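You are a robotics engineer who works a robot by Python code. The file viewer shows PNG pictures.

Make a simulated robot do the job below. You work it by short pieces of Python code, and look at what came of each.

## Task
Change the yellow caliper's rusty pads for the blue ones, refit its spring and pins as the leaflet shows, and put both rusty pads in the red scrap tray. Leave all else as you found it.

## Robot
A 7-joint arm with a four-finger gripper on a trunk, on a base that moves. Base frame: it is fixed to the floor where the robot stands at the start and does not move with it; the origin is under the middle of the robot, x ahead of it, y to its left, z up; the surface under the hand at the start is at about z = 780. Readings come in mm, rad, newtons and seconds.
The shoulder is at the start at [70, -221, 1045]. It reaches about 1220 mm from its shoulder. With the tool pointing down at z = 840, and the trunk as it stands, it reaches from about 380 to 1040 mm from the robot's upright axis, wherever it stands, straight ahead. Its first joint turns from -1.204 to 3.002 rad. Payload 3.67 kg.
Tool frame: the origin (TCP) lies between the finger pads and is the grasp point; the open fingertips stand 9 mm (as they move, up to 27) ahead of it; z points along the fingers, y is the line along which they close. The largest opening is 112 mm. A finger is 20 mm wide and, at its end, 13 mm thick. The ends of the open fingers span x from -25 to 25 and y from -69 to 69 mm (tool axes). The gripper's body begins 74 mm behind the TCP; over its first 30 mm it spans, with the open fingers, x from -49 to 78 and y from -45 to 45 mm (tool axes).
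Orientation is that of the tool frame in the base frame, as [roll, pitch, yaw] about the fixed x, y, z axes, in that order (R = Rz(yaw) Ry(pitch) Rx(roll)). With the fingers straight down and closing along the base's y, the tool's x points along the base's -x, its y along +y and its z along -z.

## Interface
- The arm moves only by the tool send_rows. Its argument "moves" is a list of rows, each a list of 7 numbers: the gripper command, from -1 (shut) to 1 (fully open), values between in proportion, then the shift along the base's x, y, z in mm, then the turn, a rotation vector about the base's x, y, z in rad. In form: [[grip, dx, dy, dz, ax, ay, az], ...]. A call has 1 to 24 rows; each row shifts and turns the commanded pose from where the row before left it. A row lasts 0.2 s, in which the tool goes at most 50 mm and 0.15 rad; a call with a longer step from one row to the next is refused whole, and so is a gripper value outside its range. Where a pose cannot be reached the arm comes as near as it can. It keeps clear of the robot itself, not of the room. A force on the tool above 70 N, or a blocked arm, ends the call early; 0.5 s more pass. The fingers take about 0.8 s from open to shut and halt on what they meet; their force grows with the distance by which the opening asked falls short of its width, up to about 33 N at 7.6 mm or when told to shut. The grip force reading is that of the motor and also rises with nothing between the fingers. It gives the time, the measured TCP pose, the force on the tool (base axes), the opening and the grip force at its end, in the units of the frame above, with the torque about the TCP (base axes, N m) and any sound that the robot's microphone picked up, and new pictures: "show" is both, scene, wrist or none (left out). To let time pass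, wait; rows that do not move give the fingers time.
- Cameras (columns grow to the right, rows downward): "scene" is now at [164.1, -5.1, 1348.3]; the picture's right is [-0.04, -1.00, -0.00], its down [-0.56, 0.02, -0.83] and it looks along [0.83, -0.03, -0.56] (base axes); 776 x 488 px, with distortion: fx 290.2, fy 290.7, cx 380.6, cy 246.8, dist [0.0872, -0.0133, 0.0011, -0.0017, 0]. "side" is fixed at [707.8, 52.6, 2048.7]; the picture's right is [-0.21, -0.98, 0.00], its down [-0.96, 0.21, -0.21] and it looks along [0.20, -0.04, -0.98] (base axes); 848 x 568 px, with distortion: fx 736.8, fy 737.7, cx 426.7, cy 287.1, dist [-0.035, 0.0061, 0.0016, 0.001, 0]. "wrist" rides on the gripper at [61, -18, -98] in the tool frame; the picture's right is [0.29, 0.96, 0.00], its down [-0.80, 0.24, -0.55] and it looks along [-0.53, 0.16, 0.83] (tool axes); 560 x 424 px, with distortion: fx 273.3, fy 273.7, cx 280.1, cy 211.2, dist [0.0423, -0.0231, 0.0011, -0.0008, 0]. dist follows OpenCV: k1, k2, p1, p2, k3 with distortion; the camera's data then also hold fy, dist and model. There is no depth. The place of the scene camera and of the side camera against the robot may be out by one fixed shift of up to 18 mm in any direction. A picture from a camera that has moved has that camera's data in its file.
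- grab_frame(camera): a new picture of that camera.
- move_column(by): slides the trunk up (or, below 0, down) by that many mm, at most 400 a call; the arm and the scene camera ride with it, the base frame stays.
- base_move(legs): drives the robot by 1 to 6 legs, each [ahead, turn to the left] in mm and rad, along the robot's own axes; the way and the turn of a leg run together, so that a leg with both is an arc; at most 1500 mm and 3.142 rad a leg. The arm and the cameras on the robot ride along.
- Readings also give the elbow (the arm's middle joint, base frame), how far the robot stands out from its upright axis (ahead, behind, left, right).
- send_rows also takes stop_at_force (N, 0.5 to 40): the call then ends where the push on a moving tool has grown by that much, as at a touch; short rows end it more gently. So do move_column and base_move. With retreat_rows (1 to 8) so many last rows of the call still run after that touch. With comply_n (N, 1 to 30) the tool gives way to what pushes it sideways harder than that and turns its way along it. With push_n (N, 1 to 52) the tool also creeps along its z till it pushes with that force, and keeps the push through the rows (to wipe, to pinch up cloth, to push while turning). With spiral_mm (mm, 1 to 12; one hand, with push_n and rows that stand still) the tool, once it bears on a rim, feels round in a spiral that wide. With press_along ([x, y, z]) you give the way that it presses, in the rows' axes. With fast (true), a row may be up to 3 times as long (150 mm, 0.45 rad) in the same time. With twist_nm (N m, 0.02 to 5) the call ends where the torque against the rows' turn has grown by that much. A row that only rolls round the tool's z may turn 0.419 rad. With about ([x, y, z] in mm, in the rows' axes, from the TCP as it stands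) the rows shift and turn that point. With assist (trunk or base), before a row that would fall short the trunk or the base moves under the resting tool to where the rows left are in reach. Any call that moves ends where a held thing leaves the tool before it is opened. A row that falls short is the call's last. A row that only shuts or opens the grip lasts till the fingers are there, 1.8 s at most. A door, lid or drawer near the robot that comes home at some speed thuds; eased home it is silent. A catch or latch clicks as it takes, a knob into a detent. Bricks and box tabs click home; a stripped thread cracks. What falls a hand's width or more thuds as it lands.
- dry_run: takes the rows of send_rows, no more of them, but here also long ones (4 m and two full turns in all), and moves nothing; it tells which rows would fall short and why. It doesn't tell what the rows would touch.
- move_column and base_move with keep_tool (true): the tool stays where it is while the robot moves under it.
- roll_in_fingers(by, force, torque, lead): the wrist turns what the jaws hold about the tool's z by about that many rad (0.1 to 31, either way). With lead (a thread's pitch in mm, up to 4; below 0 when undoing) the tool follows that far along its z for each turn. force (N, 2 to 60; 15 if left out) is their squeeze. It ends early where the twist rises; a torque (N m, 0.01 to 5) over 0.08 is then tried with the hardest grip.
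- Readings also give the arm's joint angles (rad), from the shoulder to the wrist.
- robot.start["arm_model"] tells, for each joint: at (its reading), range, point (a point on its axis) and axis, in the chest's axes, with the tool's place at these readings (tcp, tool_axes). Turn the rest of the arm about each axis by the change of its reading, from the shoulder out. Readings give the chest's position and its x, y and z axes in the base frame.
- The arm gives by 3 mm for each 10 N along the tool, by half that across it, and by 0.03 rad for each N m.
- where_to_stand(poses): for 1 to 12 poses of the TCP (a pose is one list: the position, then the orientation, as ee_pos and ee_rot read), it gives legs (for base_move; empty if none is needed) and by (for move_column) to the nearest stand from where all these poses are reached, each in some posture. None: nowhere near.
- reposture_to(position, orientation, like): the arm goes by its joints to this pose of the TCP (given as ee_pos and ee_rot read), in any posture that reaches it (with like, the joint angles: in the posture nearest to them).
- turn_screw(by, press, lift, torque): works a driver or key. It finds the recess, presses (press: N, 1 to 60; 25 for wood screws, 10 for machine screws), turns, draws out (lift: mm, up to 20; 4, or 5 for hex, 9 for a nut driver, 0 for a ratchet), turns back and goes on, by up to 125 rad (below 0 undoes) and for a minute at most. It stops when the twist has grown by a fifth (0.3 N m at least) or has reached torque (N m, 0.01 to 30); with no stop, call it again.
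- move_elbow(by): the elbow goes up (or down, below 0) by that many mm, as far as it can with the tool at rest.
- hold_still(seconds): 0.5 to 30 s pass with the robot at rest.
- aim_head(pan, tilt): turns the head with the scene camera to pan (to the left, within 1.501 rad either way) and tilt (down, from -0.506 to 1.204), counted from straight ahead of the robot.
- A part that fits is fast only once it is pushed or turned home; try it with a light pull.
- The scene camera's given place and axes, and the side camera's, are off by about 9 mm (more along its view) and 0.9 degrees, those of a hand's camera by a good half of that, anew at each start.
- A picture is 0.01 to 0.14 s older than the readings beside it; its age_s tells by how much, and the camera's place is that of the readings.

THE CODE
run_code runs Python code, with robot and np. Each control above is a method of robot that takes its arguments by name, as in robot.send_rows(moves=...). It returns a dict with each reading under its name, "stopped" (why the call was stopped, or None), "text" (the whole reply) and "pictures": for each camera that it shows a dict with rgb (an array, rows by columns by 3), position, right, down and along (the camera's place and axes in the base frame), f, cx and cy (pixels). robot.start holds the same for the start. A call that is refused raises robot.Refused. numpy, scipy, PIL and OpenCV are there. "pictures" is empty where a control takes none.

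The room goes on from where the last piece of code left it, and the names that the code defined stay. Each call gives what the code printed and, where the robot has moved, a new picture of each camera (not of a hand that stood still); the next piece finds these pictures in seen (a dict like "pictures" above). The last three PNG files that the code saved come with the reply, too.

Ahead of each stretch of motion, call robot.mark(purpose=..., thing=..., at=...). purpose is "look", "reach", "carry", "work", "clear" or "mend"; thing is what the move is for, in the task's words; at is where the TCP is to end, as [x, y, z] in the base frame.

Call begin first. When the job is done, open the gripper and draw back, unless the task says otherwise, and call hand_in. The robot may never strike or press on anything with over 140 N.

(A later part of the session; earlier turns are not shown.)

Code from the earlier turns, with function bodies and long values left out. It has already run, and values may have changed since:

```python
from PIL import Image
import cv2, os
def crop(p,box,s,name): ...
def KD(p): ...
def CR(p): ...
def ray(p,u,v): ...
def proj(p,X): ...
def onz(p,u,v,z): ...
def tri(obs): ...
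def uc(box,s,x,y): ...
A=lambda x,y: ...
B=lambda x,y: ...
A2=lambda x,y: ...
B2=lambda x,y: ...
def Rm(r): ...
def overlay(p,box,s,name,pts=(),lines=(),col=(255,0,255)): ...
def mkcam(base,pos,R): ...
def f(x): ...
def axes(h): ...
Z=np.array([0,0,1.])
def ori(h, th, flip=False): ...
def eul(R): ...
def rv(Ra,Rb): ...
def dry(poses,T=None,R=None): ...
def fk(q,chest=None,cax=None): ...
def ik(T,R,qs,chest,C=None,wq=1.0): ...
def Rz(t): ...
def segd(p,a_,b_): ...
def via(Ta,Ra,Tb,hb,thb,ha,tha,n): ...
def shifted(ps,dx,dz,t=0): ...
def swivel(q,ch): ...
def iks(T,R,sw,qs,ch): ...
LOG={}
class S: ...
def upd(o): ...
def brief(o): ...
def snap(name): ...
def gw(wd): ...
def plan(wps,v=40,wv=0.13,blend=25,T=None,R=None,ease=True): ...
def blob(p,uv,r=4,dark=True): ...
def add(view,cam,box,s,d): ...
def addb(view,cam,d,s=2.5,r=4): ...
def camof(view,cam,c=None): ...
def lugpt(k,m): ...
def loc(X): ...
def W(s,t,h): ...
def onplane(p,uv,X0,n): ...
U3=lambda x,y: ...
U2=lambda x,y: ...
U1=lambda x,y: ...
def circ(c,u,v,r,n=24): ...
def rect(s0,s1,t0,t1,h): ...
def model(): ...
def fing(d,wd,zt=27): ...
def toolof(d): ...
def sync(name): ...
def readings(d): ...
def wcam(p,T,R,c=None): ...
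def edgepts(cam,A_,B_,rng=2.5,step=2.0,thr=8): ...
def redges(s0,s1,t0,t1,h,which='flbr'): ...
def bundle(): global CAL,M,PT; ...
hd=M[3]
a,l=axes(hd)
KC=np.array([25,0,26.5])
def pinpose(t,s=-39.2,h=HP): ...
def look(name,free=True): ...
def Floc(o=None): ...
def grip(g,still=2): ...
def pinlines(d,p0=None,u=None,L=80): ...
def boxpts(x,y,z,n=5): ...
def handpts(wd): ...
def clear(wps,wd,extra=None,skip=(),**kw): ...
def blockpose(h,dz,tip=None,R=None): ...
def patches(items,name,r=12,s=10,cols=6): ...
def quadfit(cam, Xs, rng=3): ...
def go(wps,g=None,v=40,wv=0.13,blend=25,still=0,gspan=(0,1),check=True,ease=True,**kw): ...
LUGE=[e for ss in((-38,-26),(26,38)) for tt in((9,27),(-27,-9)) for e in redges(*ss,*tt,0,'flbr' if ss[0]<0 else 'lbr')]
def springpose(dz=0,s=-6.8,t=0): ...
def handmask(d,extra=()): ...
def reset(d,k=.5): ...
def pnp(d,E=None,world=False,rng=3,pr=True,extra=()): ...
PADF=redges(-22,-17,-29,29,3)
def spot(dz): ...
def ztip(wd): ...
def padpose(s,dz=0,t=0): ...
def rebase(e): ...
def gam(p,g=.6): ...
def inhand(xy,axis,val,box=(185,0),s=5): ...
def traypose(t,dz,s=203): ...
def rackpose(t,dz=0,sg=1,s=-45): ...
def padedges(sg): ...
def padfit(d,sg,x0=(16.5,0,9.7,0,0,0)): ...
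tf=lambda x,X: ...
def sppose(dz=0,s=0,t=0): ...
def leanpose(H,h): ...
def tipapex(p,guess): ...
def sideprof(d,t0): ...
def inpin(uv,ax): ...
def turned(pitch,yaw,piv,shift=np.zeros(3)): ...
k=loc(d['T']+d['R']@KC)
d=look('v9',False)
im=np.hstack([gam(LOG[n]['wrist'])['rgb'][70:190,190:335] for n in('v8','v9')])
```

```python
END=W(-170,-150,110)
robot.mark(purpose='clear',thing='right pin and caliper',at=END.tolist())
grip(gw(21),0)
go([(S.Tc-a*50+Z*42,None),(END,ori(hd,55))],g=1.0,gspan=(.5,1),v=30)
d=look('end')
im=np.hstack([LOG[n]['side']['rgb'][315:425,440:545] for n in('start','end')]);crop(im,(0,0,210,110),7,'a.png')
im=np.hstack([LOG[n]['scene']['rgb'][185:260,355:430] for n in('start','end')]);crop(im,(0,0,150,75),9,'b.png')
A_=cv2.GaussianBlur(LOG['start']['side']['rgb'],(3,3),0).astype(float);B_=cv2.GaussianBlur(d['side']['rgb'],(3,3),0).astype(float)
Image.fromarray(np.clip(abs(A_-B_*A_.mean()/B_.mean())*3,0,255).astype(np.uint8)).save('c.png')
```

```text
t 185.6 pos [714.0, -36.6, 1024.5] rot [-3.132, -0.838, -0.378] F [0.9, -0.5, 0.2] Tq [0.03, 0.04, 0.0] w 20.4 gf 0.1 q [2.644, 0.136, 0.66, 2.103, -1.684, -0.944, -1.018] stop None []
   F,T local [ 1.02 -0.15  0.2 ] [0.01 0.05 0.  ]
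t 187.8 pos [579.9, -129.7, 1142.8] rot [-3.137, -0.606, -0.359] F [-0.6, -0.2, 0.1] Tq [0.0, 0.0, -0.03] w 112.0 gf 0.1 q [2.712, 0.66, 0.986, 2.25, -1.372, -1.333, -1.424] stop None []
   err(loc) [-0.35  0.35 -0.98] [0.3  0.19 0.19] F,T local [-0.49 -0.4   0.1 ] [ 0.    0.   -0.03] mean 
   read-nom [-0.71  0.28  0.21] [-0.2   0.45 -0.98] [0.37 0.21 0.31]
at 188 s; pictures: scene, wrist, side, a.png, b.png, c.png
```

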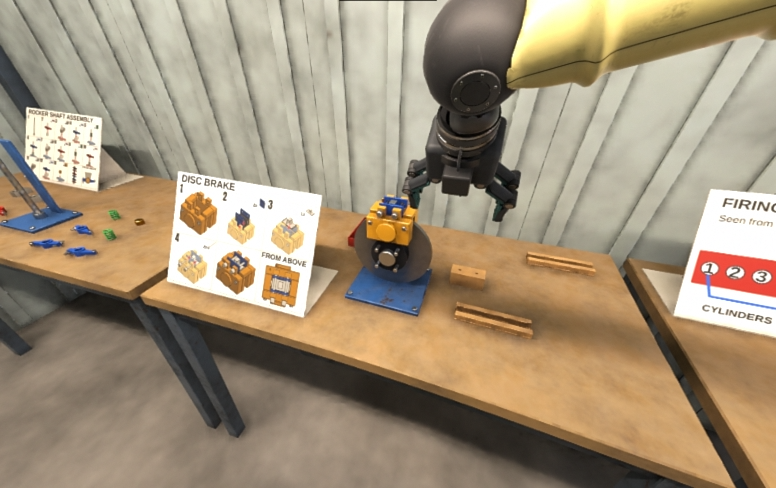

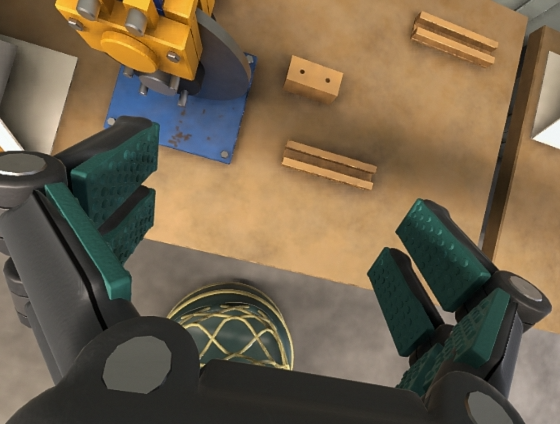

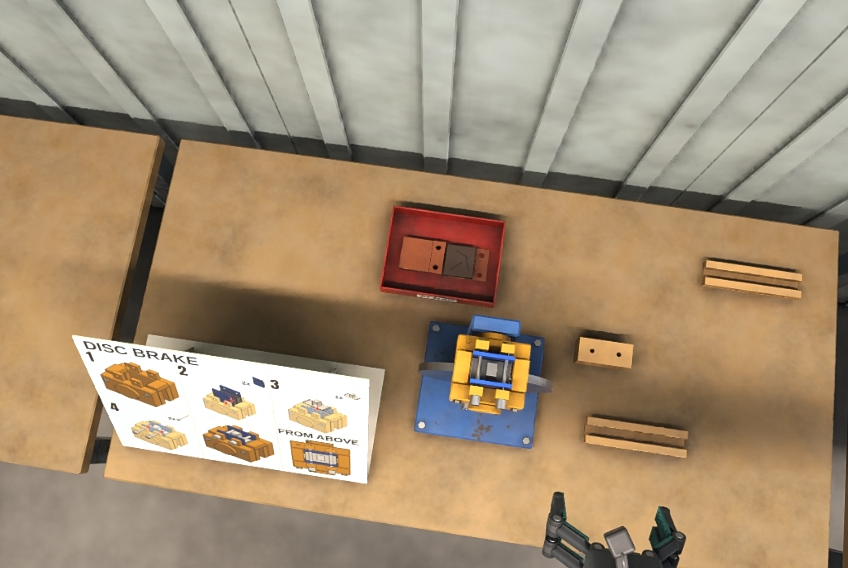

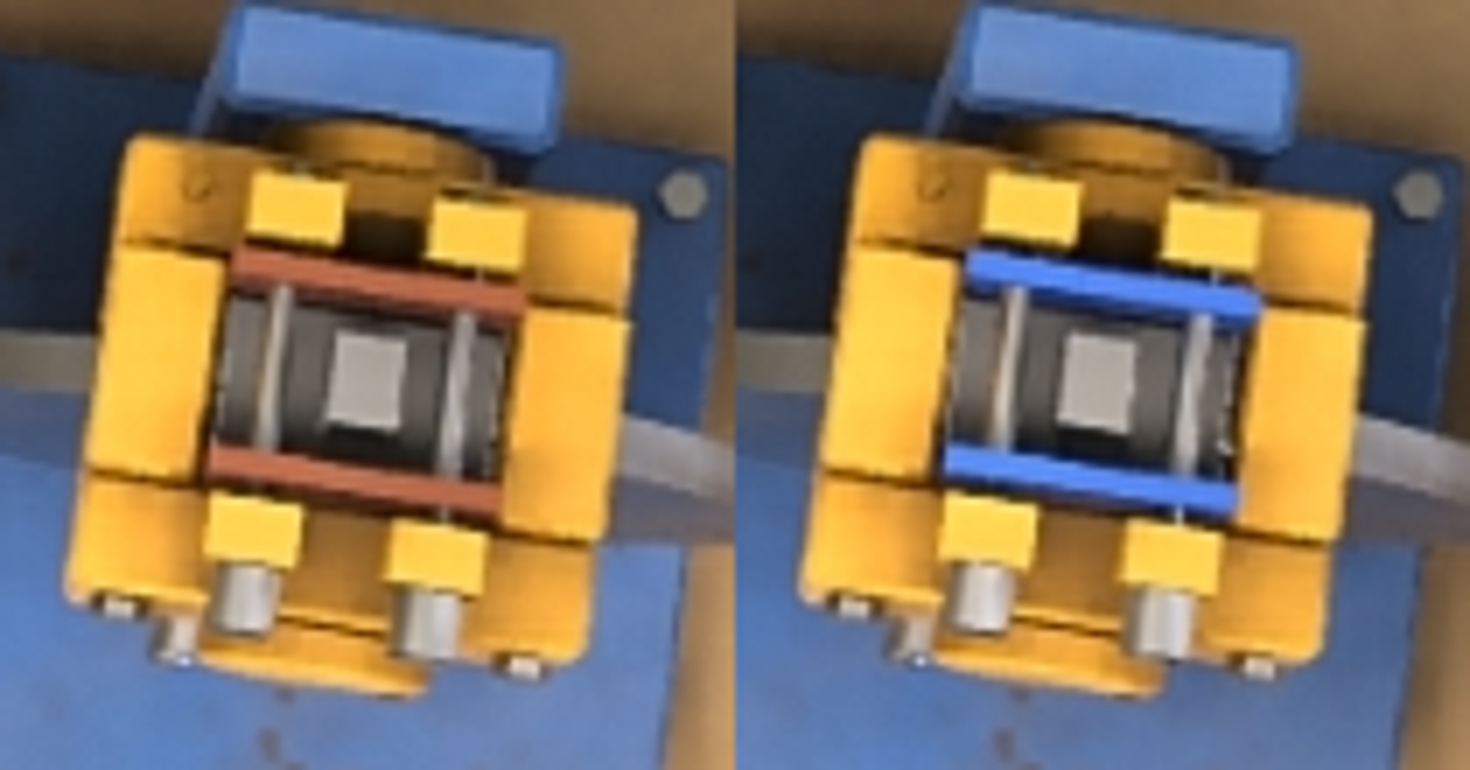

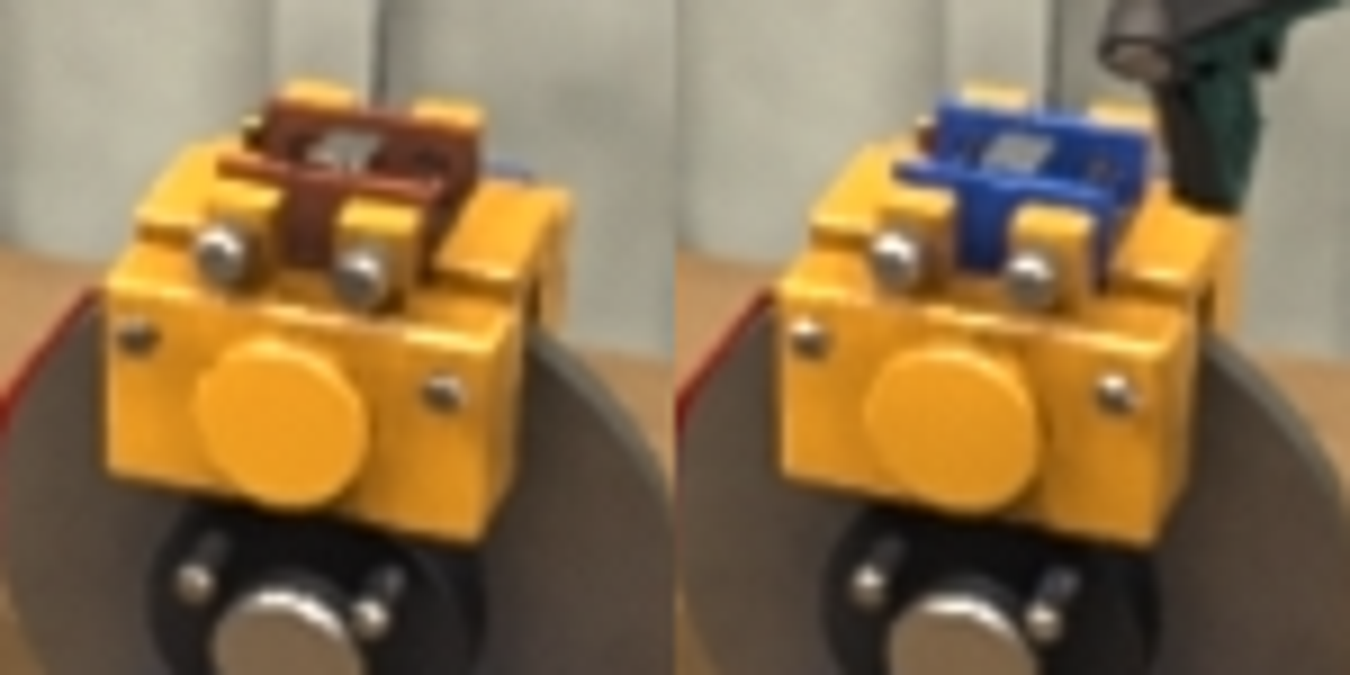

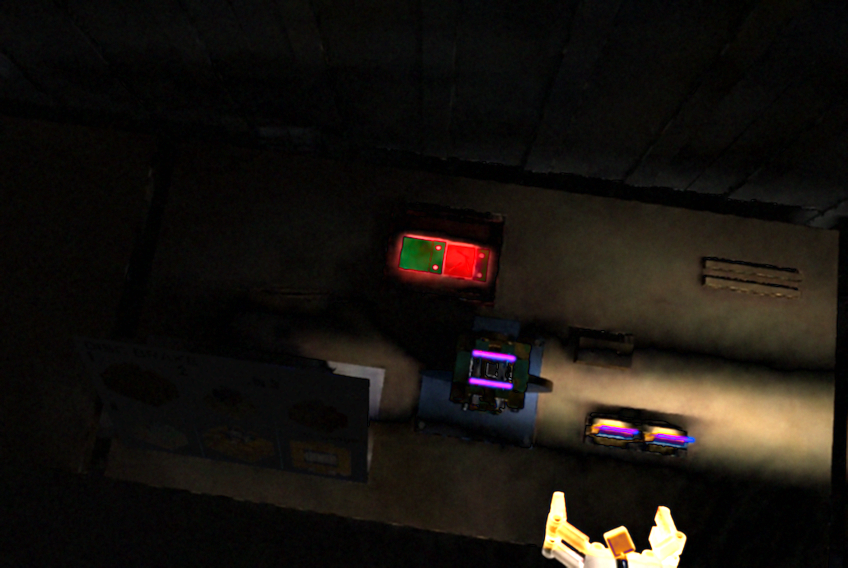

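Request:
hand_in()

```text
Handed in.
```

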